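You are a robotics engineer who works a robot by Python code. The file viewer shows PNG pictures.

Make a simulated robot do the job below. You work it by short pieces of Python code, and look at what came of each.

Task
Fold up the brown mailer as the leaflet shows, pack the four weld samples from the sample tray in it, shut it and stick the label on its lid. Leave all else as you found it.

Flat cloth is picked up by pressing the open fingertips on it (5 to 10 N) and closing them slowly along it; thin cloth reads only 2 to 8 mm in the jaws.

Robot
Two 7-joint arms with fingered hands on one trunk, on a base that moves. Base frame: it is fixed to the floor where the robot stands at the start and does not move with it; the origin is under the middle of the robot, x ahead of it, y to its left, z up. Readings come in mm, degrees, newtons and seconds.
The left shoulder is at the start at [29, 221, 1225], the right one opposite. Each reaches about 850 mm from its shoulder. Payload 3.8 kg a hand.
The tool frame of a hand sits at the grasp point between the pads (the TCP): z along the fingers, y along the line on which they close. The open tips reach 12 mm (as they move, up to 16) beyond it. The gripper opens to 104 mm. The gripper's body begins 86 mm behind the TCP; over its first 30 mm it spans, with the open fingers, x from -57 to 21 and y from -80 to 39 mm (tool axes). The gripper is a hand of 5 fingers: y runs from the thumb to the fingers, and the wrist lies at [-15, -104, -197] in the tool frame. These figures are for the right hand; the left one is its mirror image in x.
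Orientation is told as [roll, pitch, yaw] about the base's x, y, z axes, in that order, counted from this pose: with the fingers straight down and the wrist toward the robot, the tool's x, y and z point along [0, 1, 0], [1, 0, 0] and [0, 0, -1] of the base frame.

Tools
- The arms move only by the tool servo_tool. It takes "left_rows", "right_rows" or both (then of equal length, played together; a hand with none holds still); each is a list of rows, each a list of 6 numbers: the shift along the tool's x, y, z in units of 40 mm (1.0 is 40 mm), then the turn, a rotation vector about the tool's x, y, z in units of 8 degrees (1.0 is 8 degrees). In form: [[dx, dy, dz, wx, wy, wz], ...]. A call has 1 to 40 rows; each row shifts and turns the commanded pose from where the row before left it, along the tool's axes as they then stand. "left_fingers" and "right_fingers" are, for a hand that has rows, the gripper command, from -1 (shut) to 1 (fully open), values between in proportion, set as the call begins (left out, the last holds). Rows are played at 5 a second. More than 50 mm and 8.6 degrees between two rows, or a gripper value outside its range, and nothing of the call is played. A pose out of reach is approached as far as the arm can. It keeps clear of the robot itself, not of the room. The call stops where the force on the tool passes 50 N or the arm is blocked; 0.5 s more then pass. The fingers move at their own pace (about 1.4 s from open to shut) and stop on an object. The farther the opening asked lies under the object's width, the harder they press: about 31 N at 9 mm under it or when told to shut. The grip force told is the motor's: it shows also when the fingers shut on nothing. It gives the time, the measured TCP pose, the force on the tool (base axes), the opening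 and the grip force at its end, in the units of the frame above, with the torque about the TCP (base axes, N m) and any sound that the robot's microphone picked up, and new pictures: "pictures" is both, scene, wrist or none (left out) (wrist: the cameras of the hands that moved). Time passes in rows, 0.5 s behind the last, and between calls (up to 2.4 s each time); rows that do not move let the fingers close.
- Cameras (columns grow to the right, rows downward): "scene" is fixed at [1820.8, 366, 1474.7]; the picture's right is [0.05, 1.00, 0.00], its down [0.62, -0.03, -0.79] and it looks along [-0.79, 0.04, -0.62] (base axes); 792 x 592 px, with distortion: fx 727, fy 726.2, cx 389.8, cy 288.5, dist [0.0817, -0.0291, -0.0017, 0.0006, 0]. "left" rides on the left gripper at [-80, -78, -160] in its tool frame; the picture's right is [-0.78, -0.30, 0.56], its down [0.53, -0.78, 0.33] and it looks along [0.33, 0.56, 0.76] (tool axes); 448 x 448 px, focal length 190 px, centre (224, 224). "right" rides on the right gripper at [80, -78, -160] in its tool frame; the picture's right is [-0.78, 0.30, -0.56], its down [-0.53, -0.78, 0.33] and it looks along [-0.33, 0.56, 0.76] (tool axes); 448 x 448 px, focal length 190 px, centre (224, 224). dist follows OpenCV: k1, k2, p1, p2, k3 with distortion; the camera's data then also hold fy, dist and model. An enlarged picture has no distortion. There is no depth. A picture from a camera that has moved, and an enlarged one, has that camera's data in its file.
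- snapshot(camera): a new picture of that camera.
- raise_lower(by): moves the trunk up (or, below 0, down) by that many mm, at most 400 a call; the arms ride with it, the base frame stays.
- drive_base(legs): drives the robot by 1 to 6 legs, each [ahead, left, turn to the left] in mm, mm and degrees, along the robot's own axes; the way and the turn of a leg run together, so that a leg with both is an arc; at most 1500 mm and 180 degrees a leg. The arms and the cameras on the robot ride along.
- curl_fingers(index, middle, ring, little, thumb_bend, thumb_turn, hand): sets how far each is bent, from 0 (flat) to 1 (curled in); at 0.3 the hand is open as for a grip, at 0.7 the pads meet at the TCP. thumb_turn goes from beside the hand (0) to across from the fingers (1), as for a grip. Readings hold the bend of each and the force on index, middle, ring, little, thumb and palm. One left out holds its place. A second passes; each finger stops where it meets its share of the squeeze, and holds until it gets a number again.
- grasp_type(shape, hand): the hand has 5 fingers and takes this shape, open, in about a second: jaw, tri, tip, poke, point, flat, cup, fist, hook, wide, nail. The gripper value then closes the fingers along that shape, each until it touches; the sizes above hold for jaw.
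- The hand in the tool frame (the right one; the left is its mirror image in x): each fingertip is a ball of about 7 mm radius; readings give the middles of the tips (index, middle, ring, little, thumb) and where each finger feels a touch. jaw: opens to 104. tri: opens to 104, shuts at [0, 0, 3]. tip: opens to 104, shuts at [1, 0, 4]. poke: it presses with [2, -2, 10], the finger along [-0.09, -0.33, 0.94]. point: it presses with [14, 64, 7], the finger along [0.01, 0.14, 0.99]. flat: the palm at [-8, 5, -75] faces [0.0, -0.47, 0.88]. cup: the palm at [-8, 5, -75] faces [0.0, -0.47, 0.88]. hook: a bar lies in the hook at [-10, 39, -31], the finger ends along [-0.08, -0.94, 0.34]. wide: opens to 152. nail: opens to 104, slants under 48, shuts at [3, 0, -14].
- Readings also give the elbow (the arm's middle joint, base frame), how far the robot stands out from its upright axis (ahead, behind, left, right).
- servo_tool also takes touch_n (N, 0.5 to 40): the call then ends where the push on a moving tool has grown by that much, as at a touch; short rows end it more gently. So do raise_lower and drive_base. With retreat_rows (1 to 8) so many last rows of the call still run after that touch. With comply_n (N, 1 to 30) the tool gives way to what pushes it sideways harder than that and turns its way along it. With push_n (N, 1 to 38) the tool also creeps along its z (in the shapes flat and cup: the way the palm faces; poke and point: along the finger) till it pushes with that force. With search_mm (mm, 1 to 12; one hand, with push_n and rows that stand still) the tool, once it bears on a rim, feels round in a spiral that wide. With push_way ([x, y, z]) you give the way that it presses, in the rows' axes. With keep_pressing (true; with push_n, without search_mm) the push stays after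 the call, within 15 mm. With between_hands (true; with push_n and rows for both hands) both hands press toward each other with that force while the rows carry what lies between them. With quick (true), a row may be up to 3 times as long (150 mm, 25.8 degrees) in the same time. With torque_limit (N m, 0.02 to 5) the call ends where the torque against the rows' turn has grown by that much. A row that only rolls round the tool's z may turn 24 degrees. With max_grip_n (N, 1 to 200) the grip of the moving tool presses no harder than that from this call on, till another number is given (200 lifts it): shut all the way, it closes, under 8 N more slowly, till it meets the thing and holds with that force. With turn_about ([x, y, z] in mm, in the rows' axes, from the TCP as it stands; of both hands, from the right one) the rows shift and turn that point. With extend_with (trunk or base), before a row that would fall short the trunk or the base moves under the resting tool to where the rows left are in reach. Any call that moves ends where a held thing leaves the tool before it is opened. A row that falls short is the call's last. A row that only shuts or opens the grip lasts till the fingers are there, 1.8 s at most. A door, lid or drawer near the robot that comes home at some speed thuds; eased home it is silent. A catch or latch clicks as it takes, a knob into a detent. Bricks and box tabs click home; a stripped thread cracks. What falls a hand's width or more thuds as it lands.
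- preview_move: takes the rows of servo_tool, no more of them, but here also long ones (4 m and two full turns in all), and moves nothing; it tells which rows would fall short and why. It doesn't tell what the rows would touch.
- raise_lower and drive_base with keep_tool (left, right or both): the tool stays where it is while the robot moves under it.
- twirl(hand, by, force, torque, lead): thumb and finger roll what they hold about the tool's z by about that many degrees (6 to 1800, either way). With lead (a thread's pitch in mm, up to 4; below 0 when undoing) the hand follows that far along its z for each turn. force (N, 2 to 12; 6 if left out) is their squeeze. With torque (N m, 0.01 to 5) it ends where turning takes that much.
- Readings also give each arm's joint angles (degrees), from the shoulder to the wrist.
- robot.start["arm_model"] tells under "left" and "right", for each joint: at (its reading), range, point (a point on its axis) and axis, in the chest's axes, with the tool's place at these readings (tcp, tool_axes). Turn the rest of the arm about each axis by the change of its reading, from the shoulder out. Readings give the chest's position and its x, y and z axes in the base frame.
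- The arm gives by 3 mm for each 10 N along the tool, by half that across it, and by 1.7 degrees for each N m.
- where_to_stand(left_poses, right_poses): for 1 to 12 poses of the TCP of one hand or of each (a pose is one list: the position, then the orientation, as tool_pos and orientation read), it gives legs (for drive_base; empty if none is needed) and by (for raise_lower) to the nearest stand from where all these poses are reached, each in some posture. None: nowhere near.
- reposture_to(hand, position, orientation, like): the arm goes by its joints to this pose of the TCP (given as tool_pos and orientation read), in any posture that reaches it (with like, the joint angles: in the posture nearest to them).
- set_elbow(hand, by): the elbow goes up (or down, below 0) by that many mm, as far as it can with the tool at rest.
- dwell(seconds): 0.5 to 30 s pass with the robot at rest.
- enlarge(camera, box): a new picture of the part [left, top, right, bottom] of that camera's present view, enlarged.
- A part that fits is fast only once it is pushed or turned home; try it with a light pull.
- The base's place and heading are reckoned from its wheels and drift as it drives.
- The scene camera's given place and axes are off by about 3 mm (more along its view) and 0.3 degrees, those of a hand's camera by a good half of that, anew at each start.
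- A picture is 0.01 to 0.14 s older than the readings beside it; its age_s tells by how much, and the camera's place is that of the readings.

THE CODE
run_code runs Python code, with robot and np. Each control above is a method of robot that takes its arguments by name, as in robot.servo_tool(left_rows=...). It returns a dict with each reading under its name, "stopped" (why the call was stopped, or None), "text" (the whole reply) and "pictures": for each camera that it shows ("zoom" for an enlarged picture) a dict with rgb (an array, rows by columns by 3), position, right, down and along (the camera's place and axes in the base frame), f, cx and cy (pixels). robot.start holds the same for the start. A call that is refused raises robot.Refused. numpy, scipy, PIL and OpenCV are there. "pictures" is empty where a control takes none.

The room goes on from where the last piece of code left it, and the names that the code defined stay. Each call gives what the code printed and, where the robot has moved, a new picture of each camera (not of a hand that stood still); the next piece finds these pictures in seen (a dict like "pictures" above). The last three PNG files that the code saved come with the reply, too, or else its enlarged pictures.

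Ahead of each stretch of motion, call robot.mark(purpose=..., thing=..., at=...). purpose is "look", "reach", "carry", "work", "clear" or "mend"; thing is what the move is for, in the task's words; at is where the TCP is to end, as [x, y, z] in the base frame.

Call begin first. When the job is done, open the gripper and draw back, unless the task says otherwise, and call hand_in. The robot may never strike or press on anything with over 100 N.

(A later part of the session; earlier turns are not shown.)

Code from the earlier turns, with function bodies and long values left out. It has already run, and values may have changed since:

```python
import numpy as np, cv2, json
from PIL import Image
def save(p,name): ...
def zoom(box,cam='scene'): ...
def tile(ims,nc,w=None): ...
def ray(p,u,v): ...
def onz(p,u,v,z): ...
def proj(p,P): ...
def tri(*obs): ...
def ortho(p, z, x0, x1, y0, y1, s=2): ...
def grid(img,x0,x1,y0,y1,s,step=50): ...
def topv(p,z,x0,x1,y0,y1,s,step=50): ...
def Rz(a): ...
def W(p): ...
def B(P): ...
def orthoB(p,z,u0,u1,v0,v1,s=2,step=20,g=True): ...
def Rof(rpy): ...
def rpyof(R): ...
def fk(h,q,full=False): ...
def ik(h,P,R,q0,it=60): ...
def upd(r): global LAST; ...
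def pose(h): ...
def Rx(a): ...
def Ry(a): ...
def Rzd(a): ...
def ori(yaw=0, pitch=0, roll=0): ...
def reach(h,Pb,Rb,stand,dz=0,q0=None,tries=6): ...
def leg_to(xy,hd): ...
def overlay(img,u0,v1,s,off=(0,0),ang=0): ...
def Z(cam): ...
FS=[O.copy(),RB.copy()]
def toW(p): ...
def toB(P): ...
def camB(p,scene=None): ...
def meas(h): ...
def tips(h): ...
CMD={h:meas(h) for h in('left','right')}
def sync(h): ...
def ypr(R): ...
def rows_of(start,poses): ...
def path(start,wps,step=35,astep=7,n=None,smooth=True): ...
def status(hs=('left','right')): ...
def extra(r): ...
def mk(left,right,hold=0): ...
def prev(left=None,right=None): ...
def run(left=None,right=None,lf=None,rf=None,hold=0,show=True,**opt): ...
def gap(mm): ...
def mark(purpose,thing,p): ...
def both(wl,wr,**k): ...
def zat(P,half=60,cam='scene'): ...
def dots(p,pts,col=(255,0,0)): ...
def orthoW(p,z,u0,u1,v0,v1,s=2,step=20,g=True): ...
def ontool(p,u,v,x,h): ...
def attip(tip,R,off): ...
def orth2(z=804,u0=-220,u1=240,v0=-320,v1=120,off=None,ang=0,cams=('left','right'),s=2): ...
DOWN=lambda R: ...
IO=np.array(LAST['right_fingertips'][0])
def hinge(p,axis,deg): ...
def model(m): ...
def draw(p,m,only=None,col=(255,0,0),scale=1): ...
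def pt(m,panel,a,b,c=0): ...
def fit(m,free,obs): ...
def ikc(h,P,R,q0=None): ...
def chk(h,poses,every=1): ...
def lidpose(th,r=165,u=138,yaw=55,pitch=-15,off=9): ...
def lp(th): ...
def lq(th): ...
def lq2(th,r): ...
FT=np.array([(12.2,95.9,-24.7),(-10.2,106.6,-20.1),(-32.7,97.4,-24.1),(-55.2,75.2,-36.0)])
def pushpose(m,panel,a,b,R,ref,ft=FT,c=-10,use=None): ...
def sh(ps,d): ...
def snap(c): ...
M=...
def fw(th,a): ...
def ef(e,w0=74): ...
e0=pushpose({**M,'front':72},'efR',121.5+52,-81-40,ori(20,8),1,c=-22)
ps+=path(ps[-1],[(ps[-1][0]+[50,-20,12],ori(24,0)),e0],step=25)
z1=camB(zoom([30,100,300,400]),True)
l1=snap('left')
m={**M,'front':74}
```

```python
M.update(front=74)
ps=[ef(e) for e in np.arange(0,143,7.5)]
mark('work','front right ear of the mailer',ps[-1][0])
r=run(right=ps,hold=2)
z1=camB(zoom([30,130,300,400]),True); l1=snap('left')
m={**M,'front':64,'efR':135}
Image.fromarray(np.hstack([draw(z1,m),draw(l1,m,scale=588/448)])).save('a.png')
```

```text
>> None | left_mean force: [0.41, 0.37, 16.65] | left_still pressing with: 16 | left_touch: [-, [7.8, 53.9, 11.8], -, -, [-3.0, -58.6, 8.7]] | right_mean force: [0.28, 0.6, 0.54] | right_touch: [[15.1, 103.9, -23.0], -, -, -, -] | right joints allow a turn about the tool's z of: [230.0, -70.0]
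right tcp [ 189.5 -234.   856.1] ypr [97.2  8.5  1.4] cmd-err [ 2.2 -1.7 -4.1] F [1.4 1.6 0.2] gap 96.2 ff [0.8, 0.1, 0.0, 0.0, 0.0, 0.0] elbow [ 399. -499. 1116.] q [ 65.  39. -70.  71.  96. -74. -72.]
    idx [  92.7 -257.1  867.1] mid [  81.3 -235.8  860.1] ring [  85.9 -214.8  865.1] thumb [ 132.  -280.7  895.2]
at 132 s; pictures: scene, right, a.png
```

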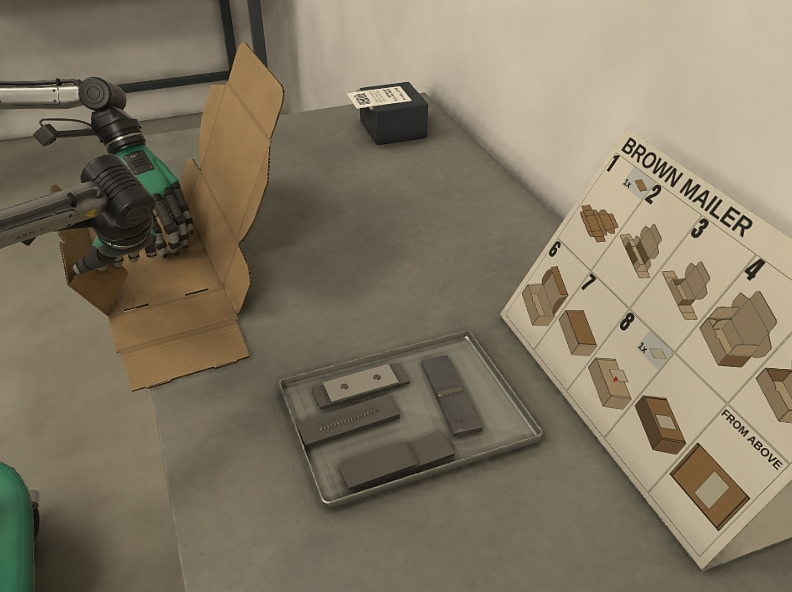

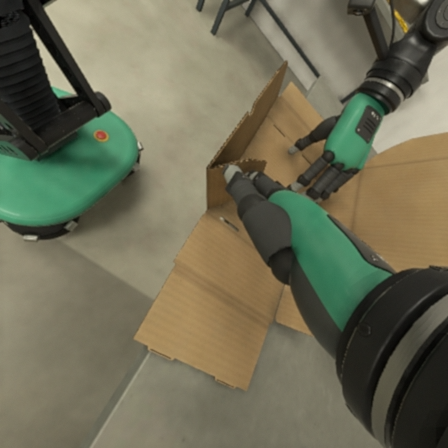

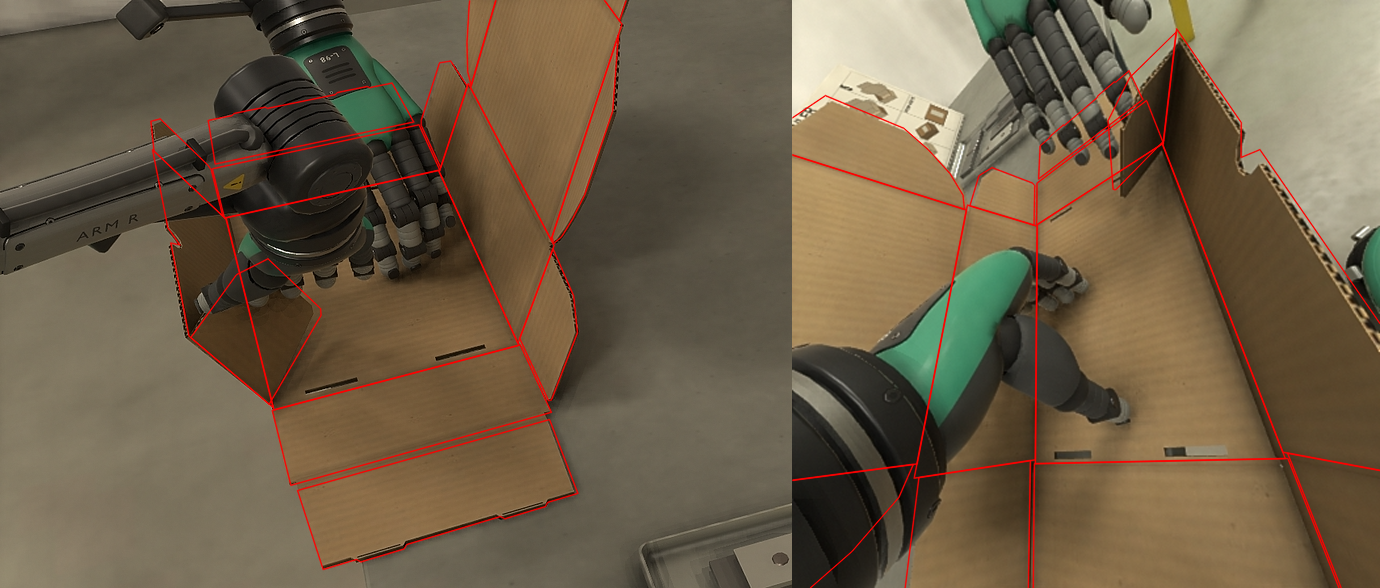

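```python
def ef2(e):
    m={**M,'front':64,'efR':e}
    return pushpose(m,'efR',121.5+48,-81-46,ori(98,8),0,use=[0])
print(ef2(142)[0],CMD['right'][0])
ps=[ef2(e) for e in (146,151,156)]
r=run(right=ps,hold=2)
z1=camB(zoom([30,130,300,400]),True); l1=snap('left')
m={**M,'front':64,'efR':150}
Image.fromarray(np.hstack([draw(z1,m),draw(l1,m,scale=588/448)])).save('a.png')
```

```text
[ 189.53534293 -228.13498191  851.14065189] [ 187.29717287 -232.35718443  860.21028875]
  >> None | left_mean force: [0.06, 0.82, 16.15] | left_still pressing with: 16 | left_touch: [-, [8.6, 54.5, 12.2], -, -, [-3.0, -60.0, 8.8]] | right_mean force: [0.36, 0.69, 0.46] | right_touch: [[16.6, 102.8, -22.4], -, -, -, -] | right joints allow a turn about the tool's z of: [230.0, -70.0]
right tcp [ 183.4 -237.8  844.2] ypr [97.1  8.4  1.4] cmd-err [ 1.5 -1.3 -3.1] F [ 0.1  0.7 -0.2] gap 96.2 ff [0.7, 0.0, 0.1, 0.0, 0.0, 0.1] elbow [ 396. -500. 1109.] q [ 63.  39. -71.  71.  96. -73. -72.]
    idx [  88.5 -261.4  855.2] mid [  75.3 -239.4  848.3] ring [  79.8 -218.4  853.4] thumb [ 126.  -284.3  883.4]
at 133 s; pictures: scene, right, a.png
```

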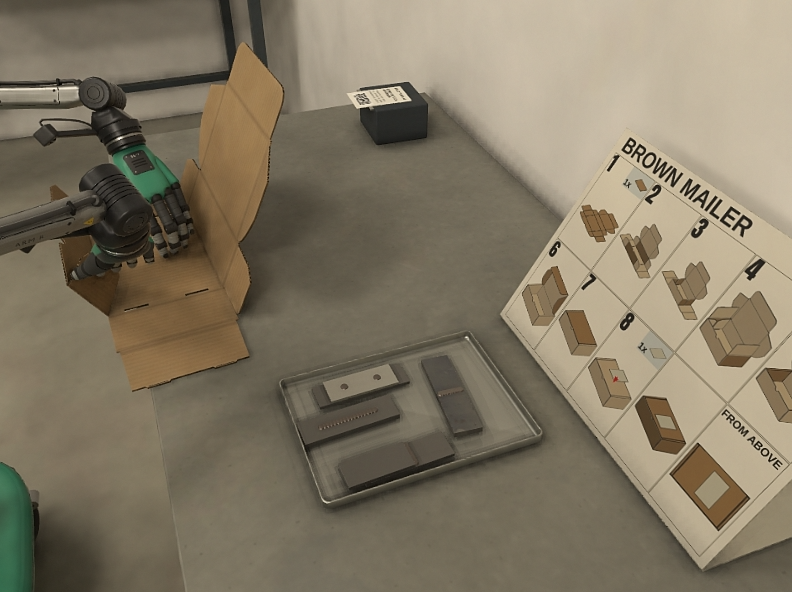

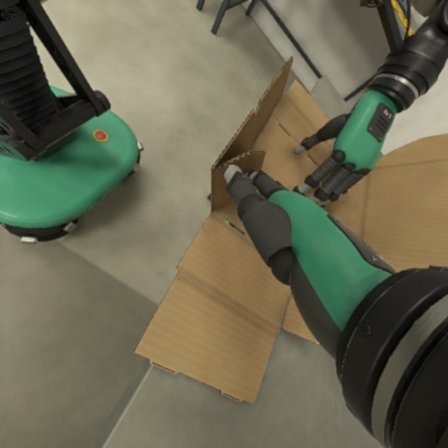

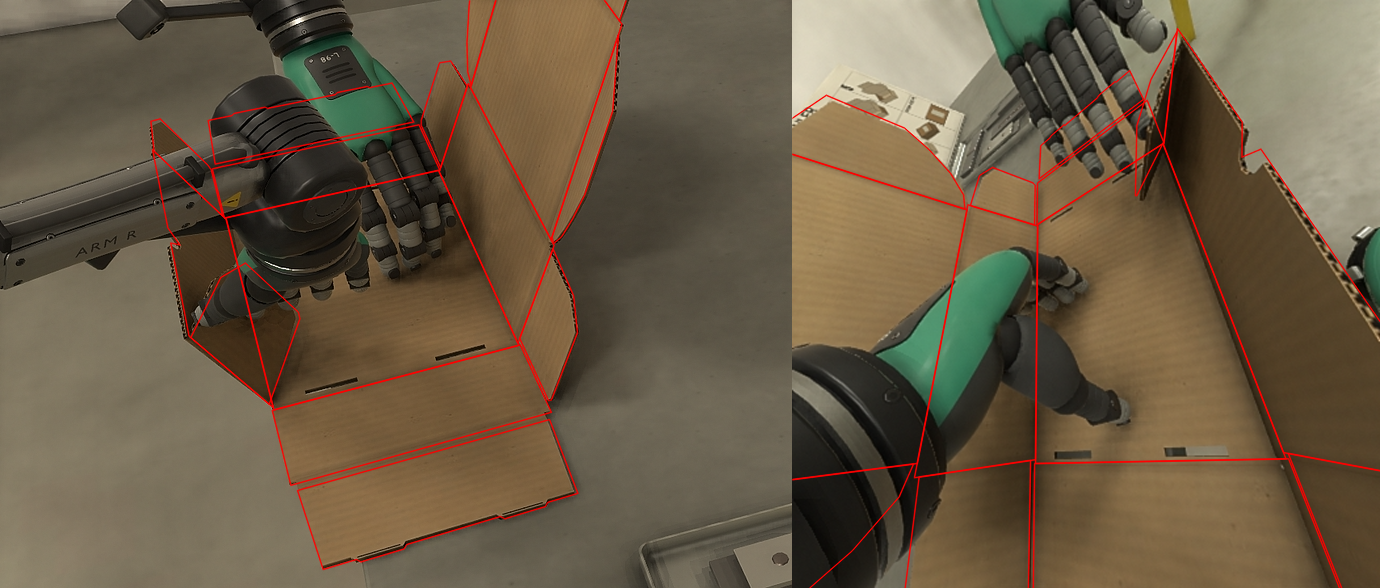

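```python
w=[attip([112,-243,858],ori(95,8),IO),attip([160,-232,860],ori(88,8),IO),attip([225,-190,862],ori(72,8),IO)]
mark('reach','back right ear of the mailer',w[-1][0])
r=run(right=path(CMD['right'],w,step=22))
z1=camB(zoom([30,130,300,400]),True); l1=snap('left'); r1=snap('right')
m={**M,'front':74,'efR':90}
Image.fromarray(np.hstack([draw(z1,m),draw(l1,m,scale=588/448),draw(r1,m,scale=588/448)])).save('a.png')
```

```text
>> None | left_still pressing with: 16 | left_touch: [-, [8.2, 51.8, 11.9], -, -, [-2.7, -60.1, 9.0]] | right joints allow a turn about the tool's z of: [210.0, -40.0]
right tcp [ 325.9 -212.2  848.2] ypr [71.3  8.9  1.2] cmd-err [ 3.5 -3.4 -2.7] F [-0.5  0.4 -0.2] gap 0.0 ff [0.1, 0.2, 0.1, 0.1, 0.1, 0.0] elbow [ 444. -535. 1123.] q [ 61.  51. -66.  66.  99. -67. -65.]
    idx [ 228.6 -191.8  858.3] mid [ 227.7 -166.6  851.5] ring [ 240.9 -149.7  856.6] thumb [ 253.5 -229.1  886.7]
at 135 s; pictures: scene, right, a.png
```

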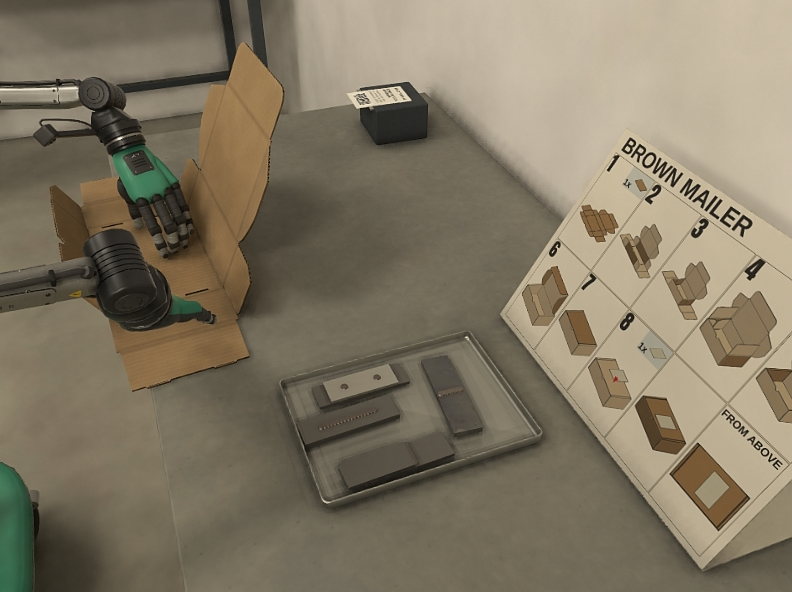

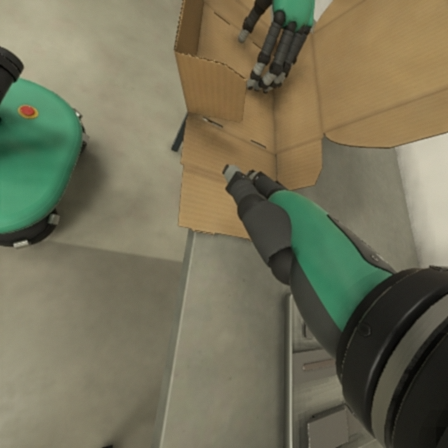

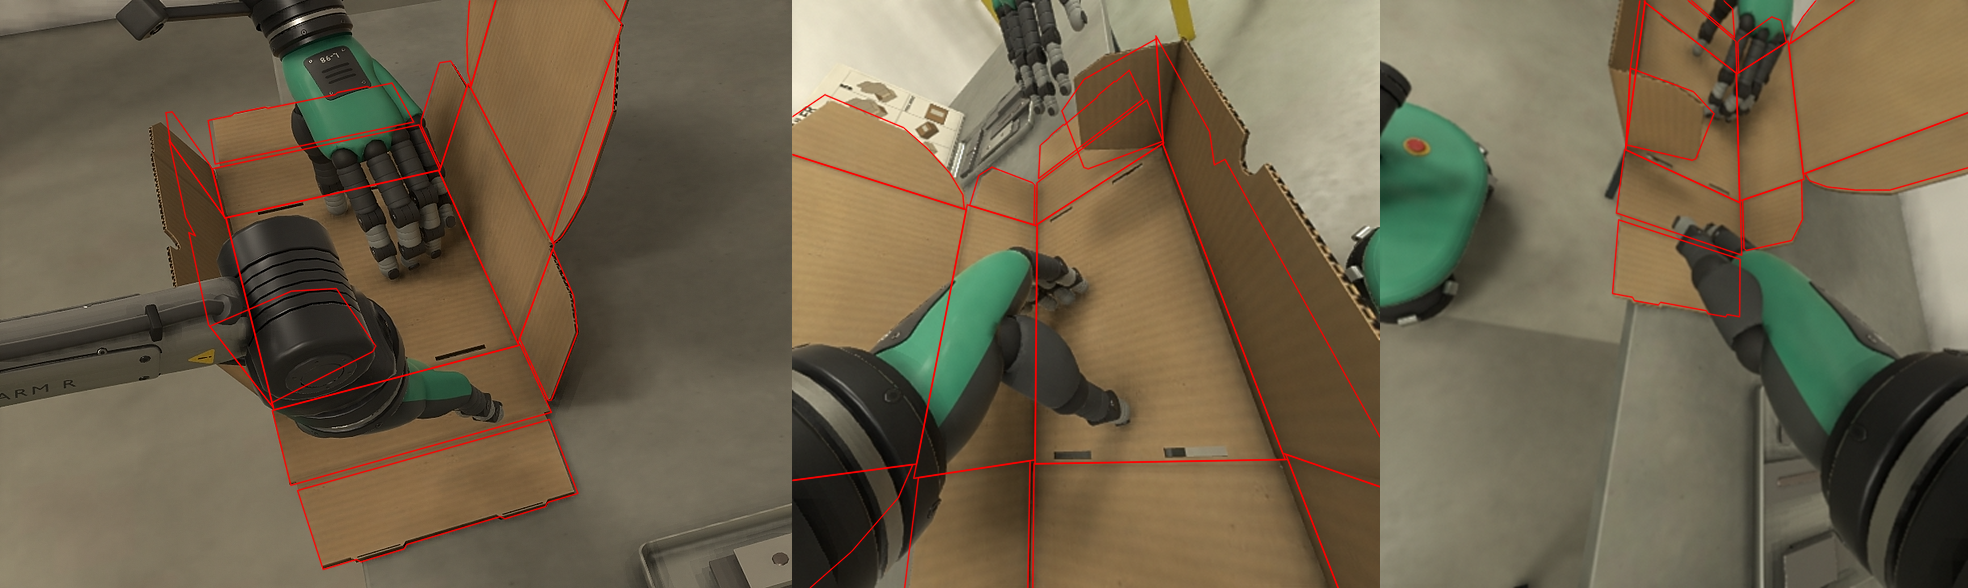

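```python
Image.fromarray(np.hstack([cv2.resize(l1['rgb'][0:224,180:404],None,fx=4,fy=4,interpolation=cv2.INTER_CUBIC),cv2.resize(r1['rgb'][0:224,140:364],None,fx=4,fy=4,interpolation=cv2.INTER_CUBIC)])).save('a.png')
s=448/588
m=fit({**M,'front':64,'efR':90},['front','efR'],[(l1,'front',121.5,-159,(1184-792)*s,39*s),(l1,'front',0,-149,(1243-792)*s,172*s),(l1,'efR',196,-86,(1083-792)*s,147*s),(r1,'front',121.5,-159,(1610-1380)*s,68*s),(r1,'efR',196,-86,(1698-1380)*s,158*s),(r1,'efR',197.5,-141,(1706-1380)*s,105*s),(z1,'front',0,-149,178,245)])
Image.fromarray(np.hstack([draw(z1,m),draw(l1,m,scale=588/448),draw(r1,m,scale=588/448)])).save('b.png')
```

```text
{'front': 63.5, 'efR': 81.6} res mm [ -5.4  -9.6  -0.7 -12.4  -0.2   0.8   2.1 -10.5  -6.4  -1.2  -2.7  -0.4
   0.5  -0.1]
at 135 s; pictures: a.png, b.png
```

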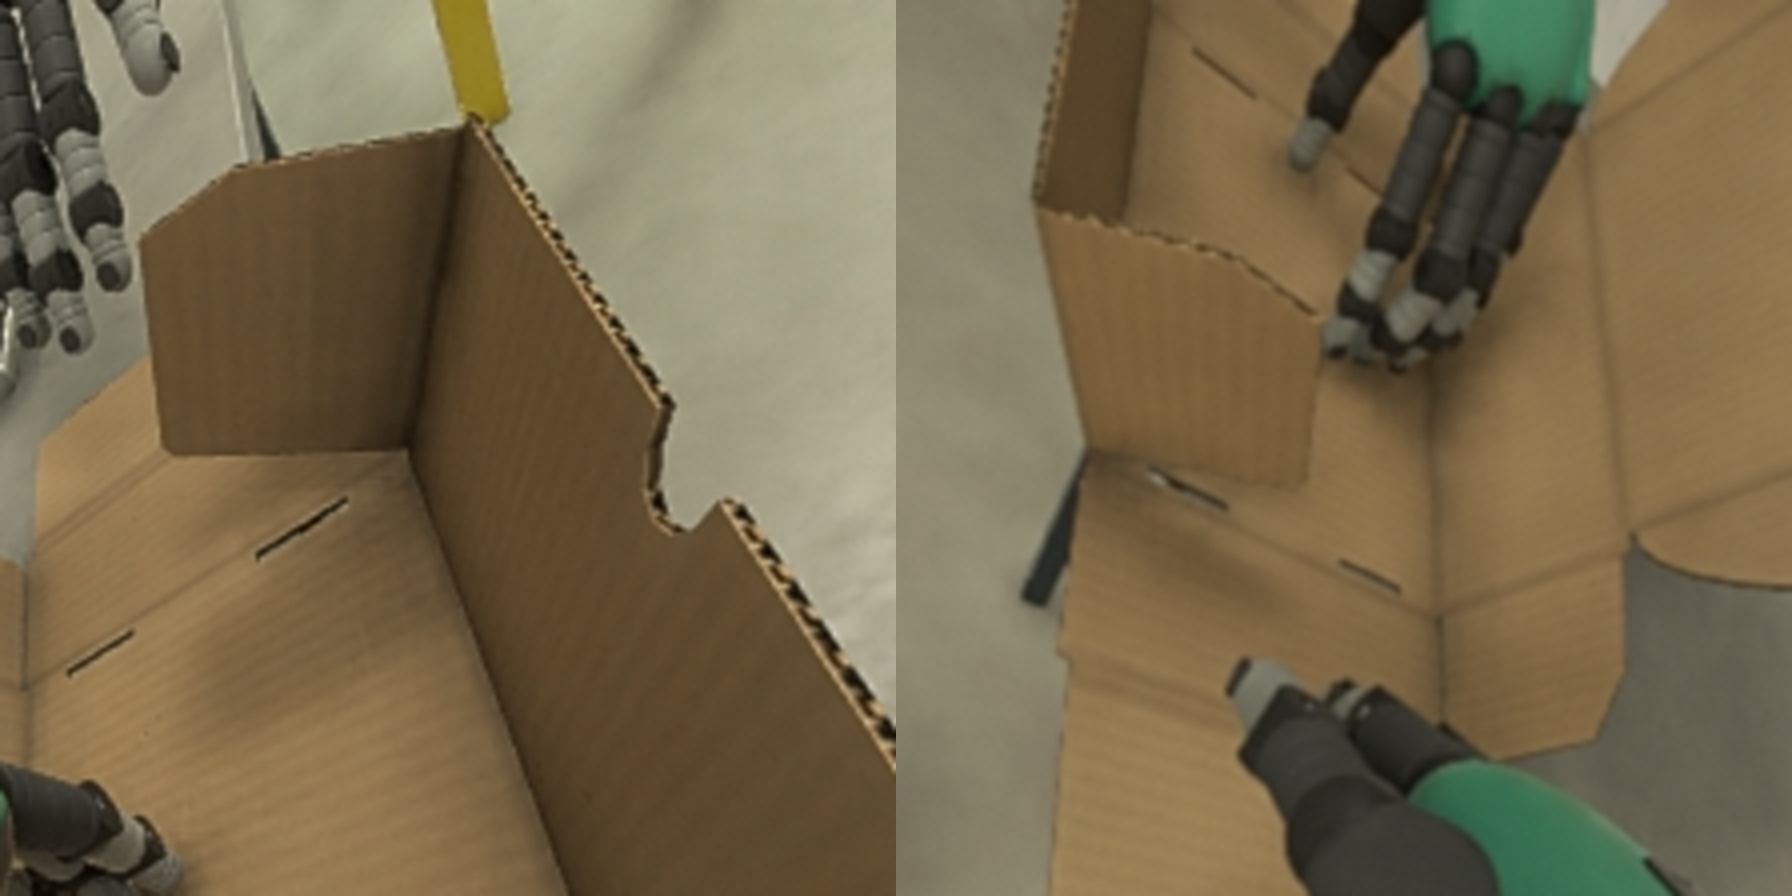

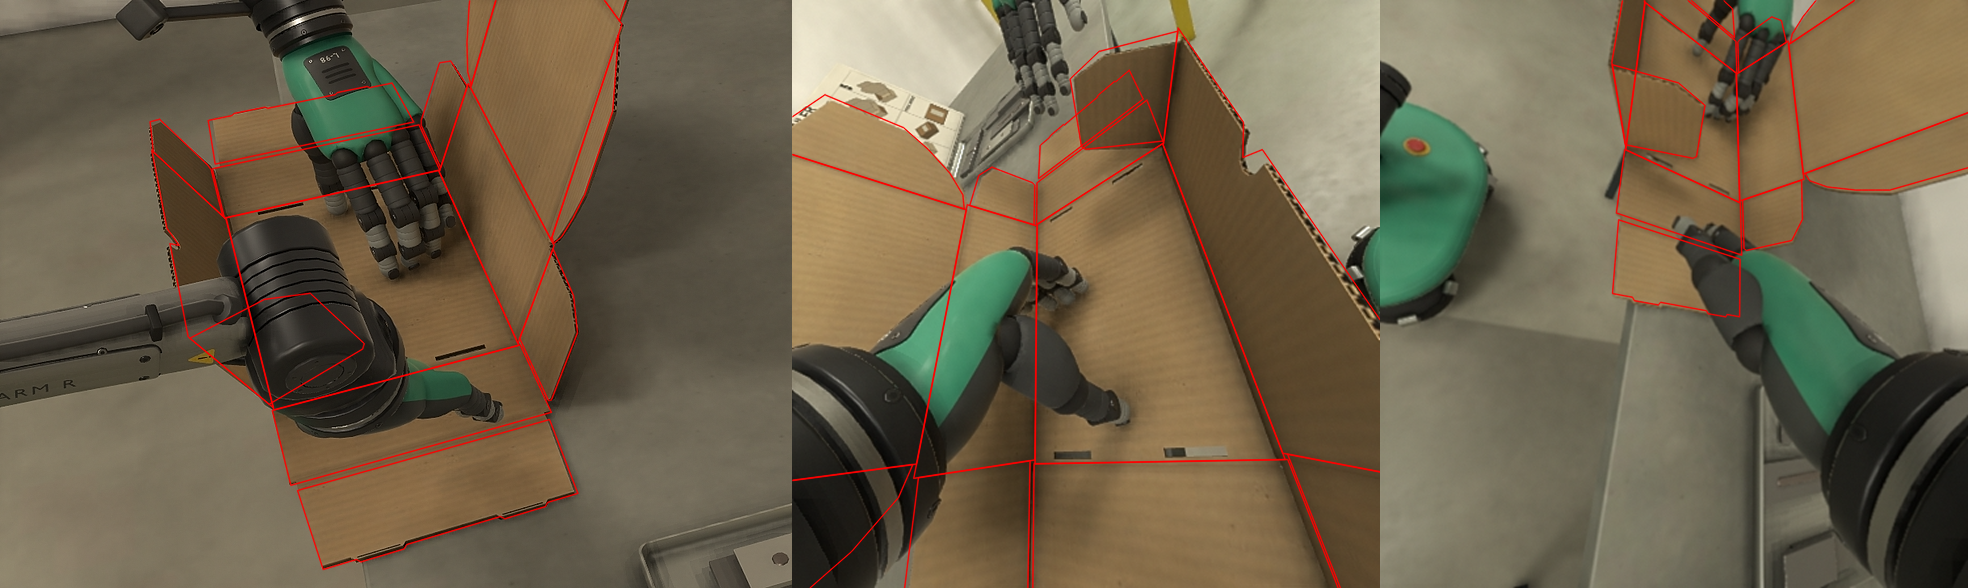

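```python
M.update(front=63.5,efR=82,back=64)
sync('right')
def eb(e):
    m={**M,'back':66+5*np.cos(np.radians(e)),'ebR':e}
    R=ori(np.interp(e,[0,45,90,120,150],[58,78,85,66,45]),np.interp(e,[0,90,150],[0,8,12]))
    if e<=60: return pushpose(m,'ebR',121.5+60,81+26,R,0)
    return pushpose(m,'ebR',121.5+np.interp(e,[60,100,150],[40,50,54]),81+np.interp(e,[60,100],[22,24]),R,1)
for e in (0,30,55,60,65,90,120,150):
    P,R=eb(e); print(e,(P+np.r_[FT,[[40,56,-47]]]@R.T).round().tolist(),[np.round(x) for x in ikc('right',P,R)[:2]])
print(model(M)[0]['efR'].round().tolist()); print(model(M)[0]['wR'].round().tolist())
e0=eb(0); 
for d in ([4,24,-2],[35,18,3]): print([np.round(x) for x in ikc('right',e0[0]+d,e0[1])[:2]])
```

```text
0 [[175.0, -82.0, 826.0], [178.0, -58.0, 821.0], [198.0, -43.0, 825.0], [228.0, -36.0, 837.0], [194.0, -127.0, 848.0]] [array([ 63.,  28., -62.,  33., 101., -57., -71.]), np.float64(0.0)]
30 [[174.0, -112.0, 836.0], [171.0, -87.0, 831.0], [187.0, -69.0, 835.0], [215.0, -54.0, 848.0], [202.0, -150.0, 860.0]] [array([ 70.,  20., -63.,  17., 102., -69., -88.]), np.float64(0.0)]
55 [[161.0, -132.0, 844.0], [155.0, -108.0, 839.0], [167.0, -88.0, 844.0], [192.0, -69.0, 857.0], [193.0, -166.0, 870.0]] [array([ 71.,  20., -65.,  18., 101., -73., -91.]), np.float64(0.0)]
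60 [[157.0, -135.0, 846.0], [151.0, -112.0, 840.0], [163.0, -91.0, 845.0], [188.0, -72.0, 859.0], [189.0, -169.0, 872.0]] [array([ 71.,  22., -66.,  23., 100., -73., -89.]), np.float64(0.0)]
65 [[156.0, -146.0, 842.0], [149.0, -122.0, 837.0], [161.0, -101.0, 842.0], [185.0, -82.0, 856.0], [188.0, -179.0, 868.0]] [array([ 68.,  26., -66.,  32., 100., -72., -85.]), np.float64(0.0)]
90 [[136.0, -160.0, 851.0], [128.0, -137.0, 845.0], [139.0, -115.0, 851.0], [161.0, -95.0, 865.0], [170.0, -191.0, 879.0]] [array([ 69.,  28., -68.,  40.,  98., -73., -81.]), np.float64(0.0)]
120 [[101.0, -163.0, 855.0], [101.0, -138.0, 848.0], [118.0, -121.0, 854.0], [145.0, -109.0, 869.0], [122.0, -203.0, 883.0]] [array([ 65.,  40., -72.,  71.,  88., -61., -42.]), np.float64(0.0)]
150 [[67.0, -149.0, 849.0], [76.0, -126.0, 843.0], [98.0, -116.0, 848.0], [127.0, -114.0, 865.0], [71.0, -193.0, 879.0]] [array([ 66.,  39., -77.,  82.,  71., -57.,  -3.]), np.float64(0.0)]
[[126.0, -267.0, 808.0], [132.0, -202.0, 840.0], [133.0, -201.0, 844.0], [134.0, -224.0, 892.0], [133.0, -251.0, 893.0], [128.0, -300.0, 873.0]]
[[107.0, -69.0, 877.0], [122.0, -70.0, 883.0], [141.0, -67.0, 899.0], [158.0, -61.0, 922.0], [171.0, -54.0, 946.0], [170.0, -30.0, 999.0], [103.0, -8.0, 1013.0]]
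[array([ 69.,  17., -60.,  11., 103., -58., -82.]), np.float64(6.0)]
[array([ 69.,  20., -59.,  11., 104., -60., -84.]), np.float64(6.0)]
at 135 s; pictures: none, as the robot has not moved
```

```python
mark('reach','back right ear of the mailer',e0[0]+[4,22,0])
r=upd(robot.drive_base(legs=[[40,0,0]],keep_tool='left')); extra(r); sync('left'); sync('right'); status()
if 'left_still pressing with' not in r:
    r=run(left=[],hold=3,push_n=16,keep_pressing=True)
w=[(e0[0]+[48,-15,12],ori(62,2)),(e0[0]+[36,16,3],e0[1]),(e0[0]+[6,21,1],e0[1])]
ps=path(CMD['right'],w,step=18); prev(right=ps)
r=run(right=ps)
z1=camB(zoom([60,100,330,400]),True); l1=snap('left'); r1=snap('right')
Image.fromarray(np.hstack([draw(z1,M),draw(l1,M,scale=588/448),draw(r1,M,scale=588/448)])).save('a.png')
```

```text
>> None | left_still pressing with: 16 | left_touch: [-, [7.8, 52.2, 12.3], -, -, [-3.0, -59.0, 9.7]]
left tcp [ -46.3 -180.5  813.3] ypr [-72.3  -1.3   0.5] cmd-err [0. 0. 0.] F [-1.6 -1.5 17. ] gap 88.9 ff [0.1, 7.1, 0.1, 0.0, 9.5, 0.0] elbow [-281. -504. 1006.] q [ 38.  18. -34.  74.  60. -69. -52.]
    idx [   5.2 -169.2  810.5] mid [-1.000e-01 -1.544e+02  8.103e+02] ring [  -3.8 -137.6  814.7] thumb [ -96.5 -196.3  808.3]
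right tcp [ 322.4 -171.2  848. ] ypr [71.4  9.   1.1] cmd-err [0. 0. 0.] F [ 0.7  0.9 -0.2] gap 0.0 ff [0.1, 0.0, 0.0, 0.0, 0.0, 0.0] elbow [ 443. -498. 1126.] q [ 61.  51. -66.  66.  99. -67. -65.]
    idx [ 225.1 -151.   857.9] mid [ 224.2 -125.8  851.1] ring [ 237.3 -108.9  856.3] thumb [ 250.  -188.3  886.4]
every row is in reach
right fingertips at the last pose, as now bent (base frame): [[1010.0, 198.0, 827.0], [1005.0, 223.0, 822.0], [1018.0, 242.0, 826.0], [1047.0, 257.0, 836.0], [1042.0, 162.0, 849.0]]
  >> None | left_still pressing with: 16 | left_touch: [-, [8.0, 53.6, 11.9], -, -, [-2.6, -58.5, 9.9]] | right_touch: [[19.7, 81.5, -44.2], -, -, -, -] | right joints allow a turn about the tool's z of: [150.0, -10.0]
right tcp [ 270.4 -102.8  802.6] ypr [58.   0.  -0.2] cmd-err [ 1.5 -1.1  0.5] F [ 0.3  1.4 -0.5] gap 0.0 ff [0.4, 0.0, 0.0, 0.1, 0.0, 0.0] elbow [ 383. -458. 1091.] q [ 59.  36. -62.  47. 100. -55. -65.]
    idx [182.5 -62.5 827.6] mid [186.6 -37.2 822.7] ring [203.9 -24.2 827.2] thumb [ 201.2 -107.1  849.5]
at 139 s; pictures: scene, right, a.png
```

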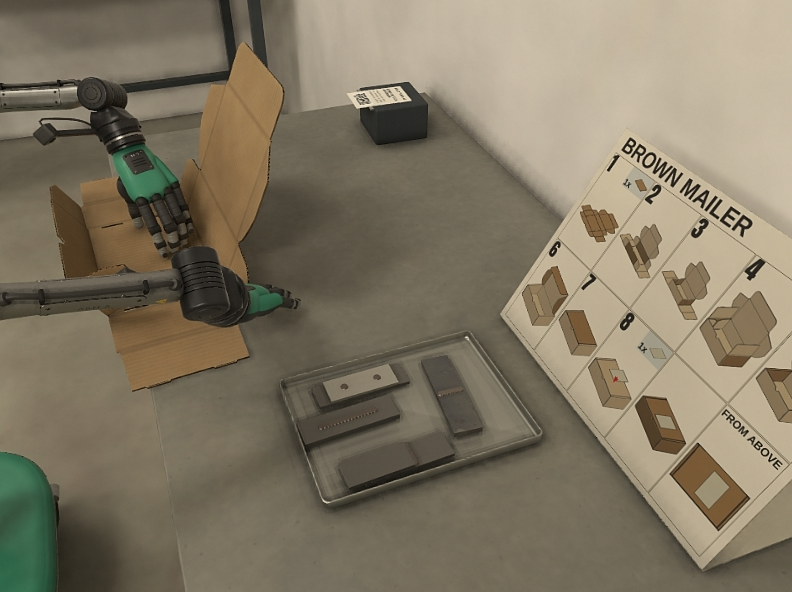

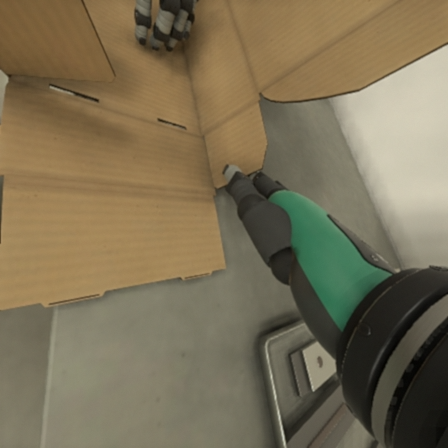

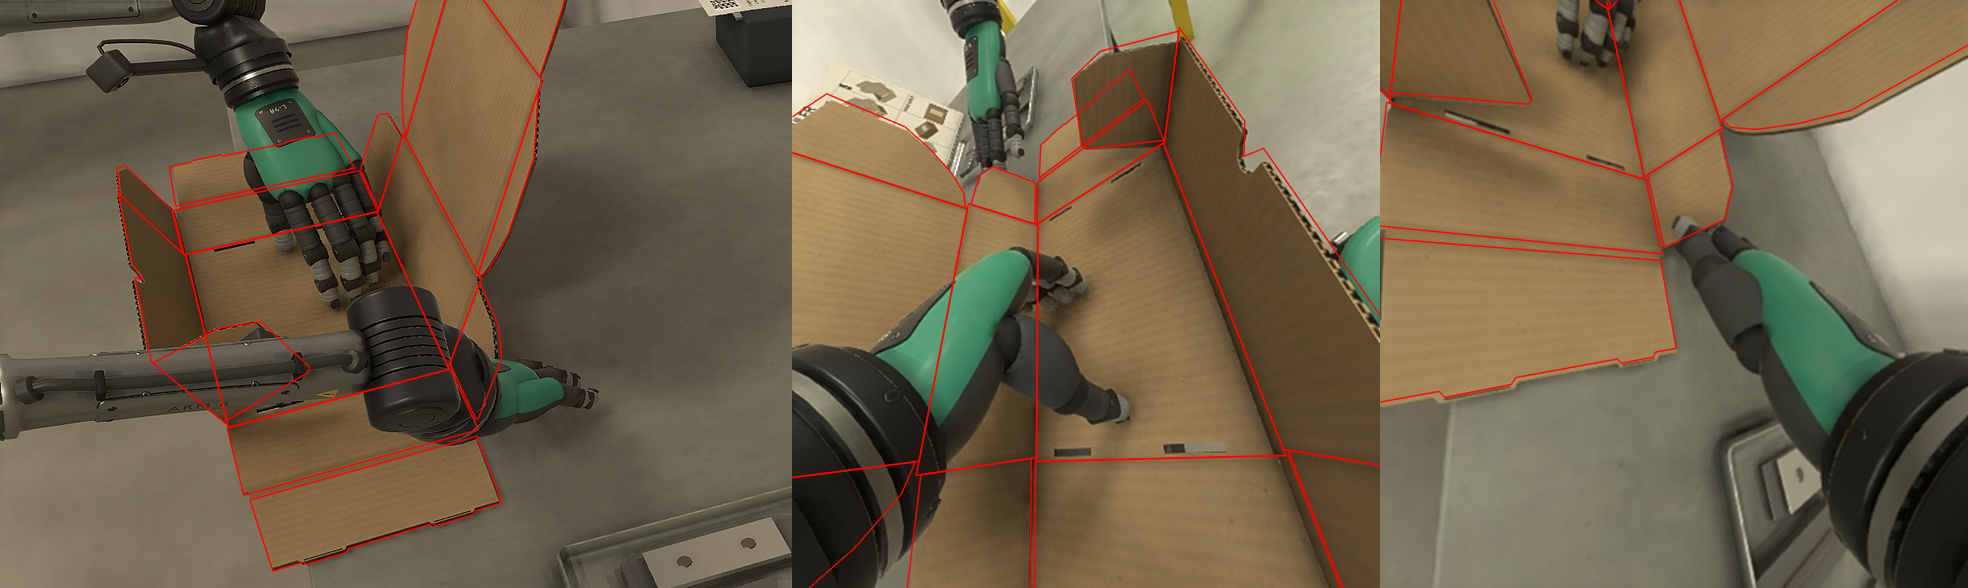

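```python
ps=[(eb(0)[0]+[2,10,0],eb(0)[1])]+[eb(e) for e in np.arange(2,153,7.5)]
prev(right=ps)
mark('work','back right ear of the mailer',ps[-1][0])
r=run(right=ps,hold=1)
l1=snap('left'); r1=snap('right')
m={**M,'back':61,'ebR':150}
Image.fromarray(np.hstack([draw(l1,m,scale=2),draw(r1,m,scale=2)])).save('a.png')
```

```text
every row is in reach
right fingertips at the last pose, as now bent (base frame): [[926.0, 81.0, 849.0], [929.0, 105.0, 842.0], [945.0, 121.0, 848.0], [974.0, 131.0, 863.0], [945.0, 40.0, 879.0]]
  >> None | left_still pressing with: 16 | left_touch: [-, [8.1, 54.6, 11.7], -, -, [-3.6, -58.1, 10.0]] | right_touch: [-, [-14.7, 115.0, -18.7], -, -, -] | right joints allow a turn about the tool's z of: [170.0, -90.0]
right tcp [ 144.6 -208.7  846. ] ypr [44.9 11.8 -0.1] cmd-err [0.5 0.1 1.6] F [ 0.5 -0.6  0.5] gap 0.0 ff [0.1, 0.6, 0.1, 0.0, 0.1, 0.1] elbow [ 421. -480. 1111.] q [ 61.  45. -74.  94.  65. -58.   3.]
    idx [  65.3 -146.1  850.5] mid [  75.4 -124.5  843.3] ring [  95.6 -115.   850. ] thumb [  70.3 -191.3  880.4]
at 145 s; pictures: scene, right, a.png
```

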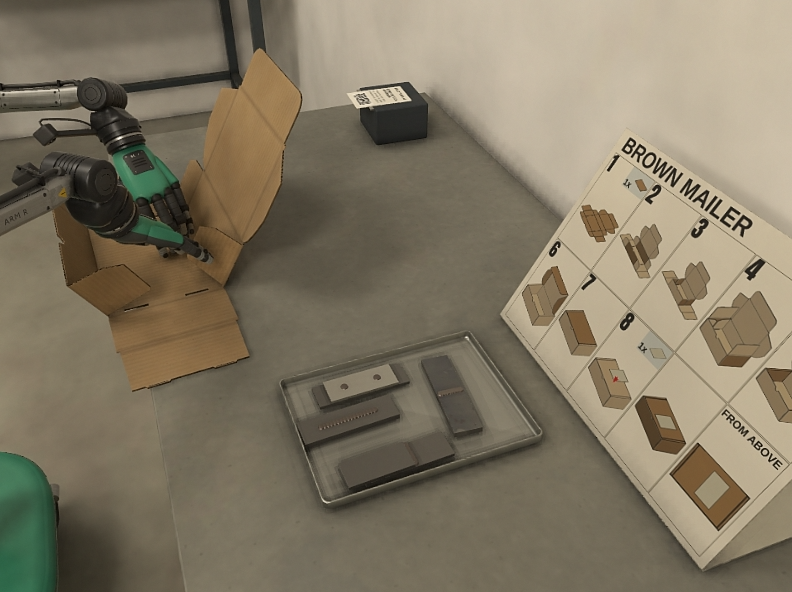

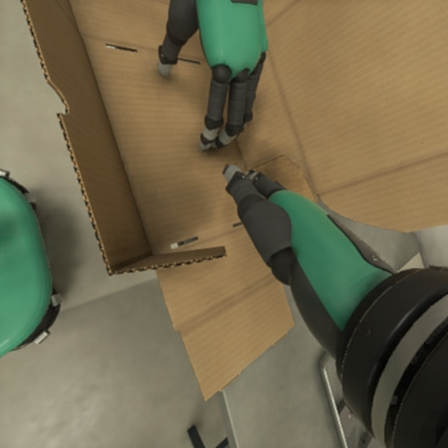

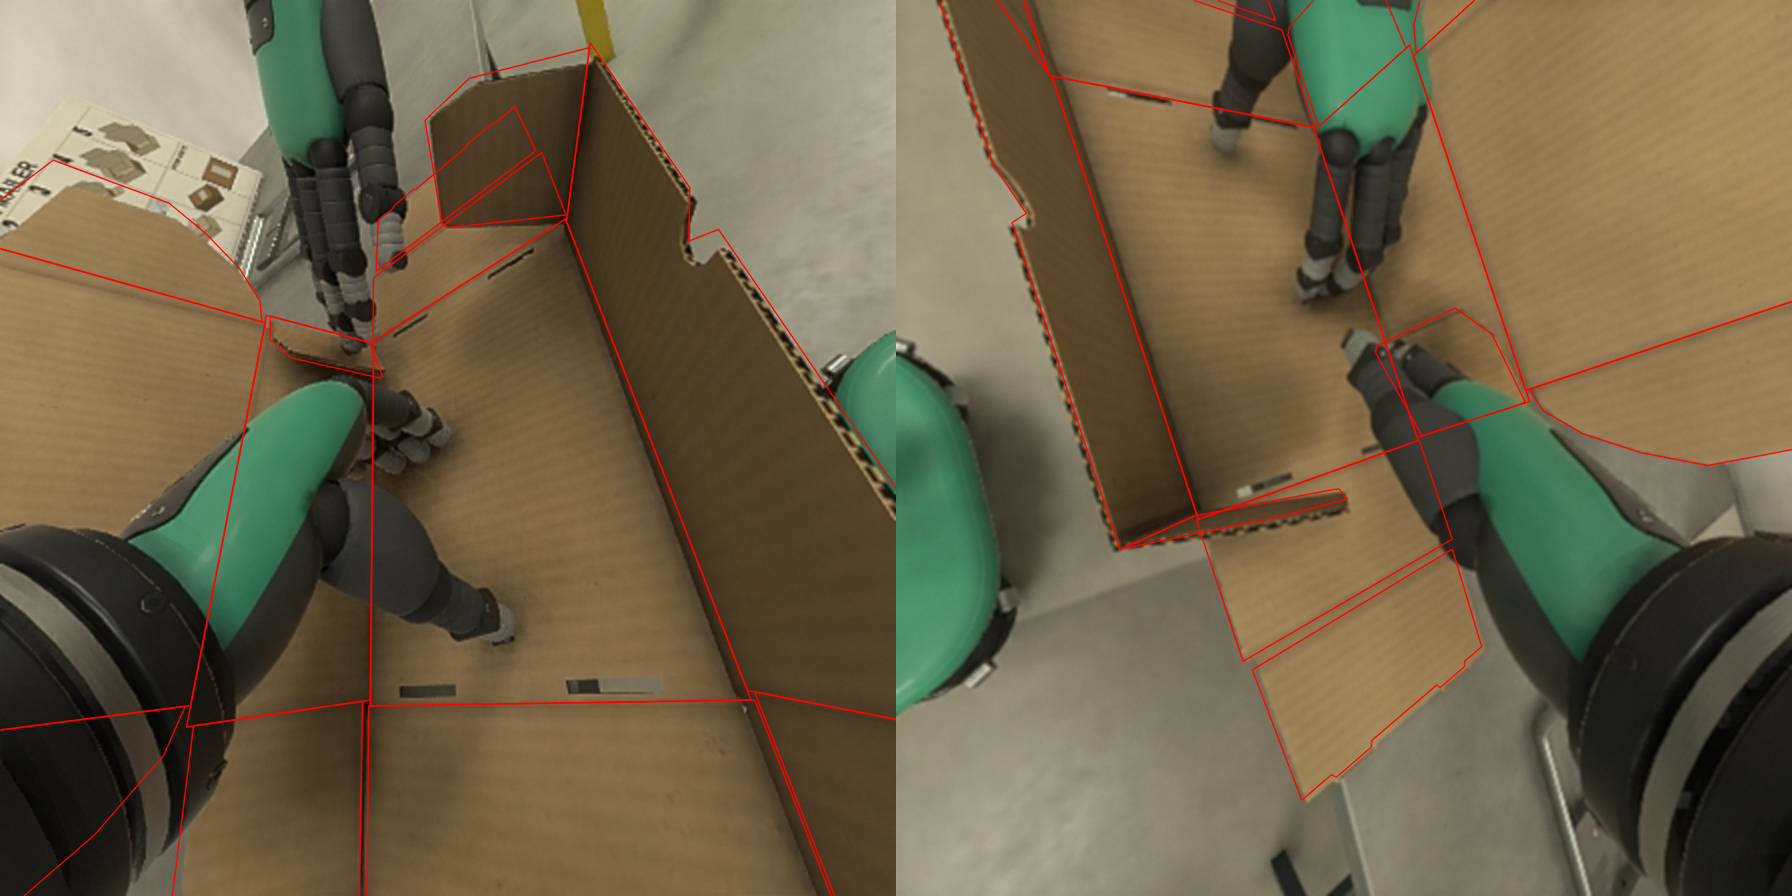

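```python
sync('left')
mark('clear','back right ear of the mailer',[50,-180,920])
pr=[eb(e) for e in (138,124,110,98)]
pr+=path(pr[-1],[(pr[-1][0]+[4,-2,45],ori(78,8)),([150,-180,925],ori(74,3)),([55,-178,925],ori(72,0))],step=28)
pl=[CMD['left']]*2+path(CMD['left'],[([-50,-186,860],ori(-70,0)),([-70,-215,925],ori(-62,0)),([-170,-330,930],ori(-35,5))],n=len(pr)-2)
prev(left=pl,right=pr)
r=run(left=pl,right=pr)
r=upd(robot.grasp_type(shape='jaw',hand='right')); r=upd(robot.grasp_type(shape='flat',hand='left'))
sync('left');sync('right')
z1=camB(zoom([30,20,330,400]),True); l1=snap('left'); r1=snap('right')
m={**M,'back':58,'ebR':82}
Image.fromarray(np.hstack([draw(z1,m),draw(l1,m,scale=588/448),draw(r1,m,scale=588/448)])).save('a.png')
```

```text
every row is in reach
left fingertips at the last pose, as now bent (base frame): [[776.0, -119.0, 913.0], [760.0, -114.0, 913.0], [744.0, -108.0, 916.0], [730.0, -103.0, 933.0], [740.0, -216.0, 922.0]]
right fingertips at the last pose, as now bent (base frame): [[829.0, 36.0, 951.0], [819.0, 59.0, 946.0], [828.0, 80.0, 950.0], [852.0, 103.0, 960.0], [870.0, 8.0, 973.0]]
Traceback (most recent call last):
  File "code64", line 7, in <module>
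    r=run(left=pl,right=pr)
  File "code14", line 59, in run
    r=upd(robot.servo_tool(**kw,**opt))
          ~~~~~~~~~~~~~~~~^^^^^^^^^^^^
Refused: row 2 steps farther than a row can; nothing moved
at 145 s; pictures: scene
```

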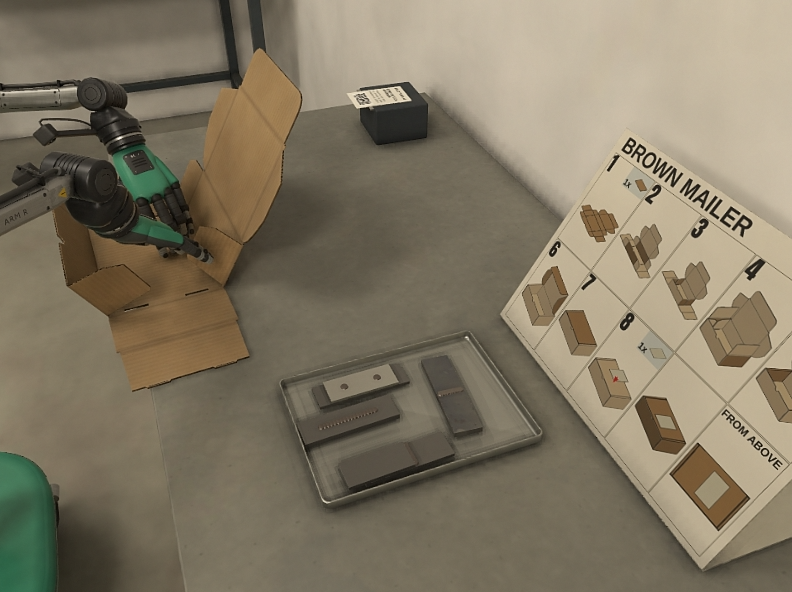

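```python
mark('clear','back right ear of the mailer',[125,-178,925])
pr=[eb(e) for e in (141,131,121,111,100)]
pr+=path(pr[-1],[(pr[-1][0]+[2,-2,48],ori(77,8)),([190,-175,915],ori(74,3)),([125,-178,928],ori(72,0))],step=24)
pl=[CMD['left']]*2+path(CMD['left'],[([-50,-186,865],ori(-70,0)),([-70,-215,930],ori(-62,0)),([-170,-335,935],ori(-35,5))],n=len(pr)-2)
print(len(pr))
r=run(left=pl,right=pr)
r=upd(robot.grasp_type(shape='jaw',hand='right')); r=upd(robot.grasp_type(shape='flat',hand='left'))
sync('left');sync('right')
z1=camB(zoom([30,20,330,400]),True); l1=snap('left'); r1=snap('right')
m={**M,'back':58,'ebR':82}
Image.fromarray(np.hstack([draw(z1,m),draw(l1,m,scale=588/448),draw(r1,m,scale=588/448)])).save('a.png')
```

```text
13
  >> None | left joints allow a turn about the tool's z of: [200.0, -60.0] | right joints allow a turn about the tool's z of: [200.0, -100.0]
left tcp [-173.7 -334.1  925.9] ypr [-35.1   5.4  -0.4] cmd-err [-3.7  0.9 -9.1] F [ 0.3  0.4 -0.3] gap 89.1 ff [0.1, 0.1, 0.1, 0.0, 0.1, 0.1] elbow [-412. -649. 1019.] q [  6.  46. -11. 133.  49. -82.   4.]
    idx [-139.9 -294.6  917.1] mid [-153.2 -286.   916.6] ring [-166.  -274.4  920.6] thumb [-203.5 -377.7  927.8]
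right tcp [ 126.2 -176.8  929.8] ypr [71.9  0.3  0. ] cmd-err [1.2 1.2 1.8] F [0.1 0.3 0.1] gap 0.0 ff [0.0, 0.0, 0.0, 0.1, 0.0, 0.0] elbow [ 416. -463. 1131.] q [ 66.  44. -68.  87.  92. -61. -38.]
    idx [  29.9 -157.9  954.2] mid [  28.6 -134.   948.6] ring [  42.7 -116.4  953.8] thumb [  59.8 -197.4  976.5]
at 150 s; pictures: scene, right, left, a.png
```

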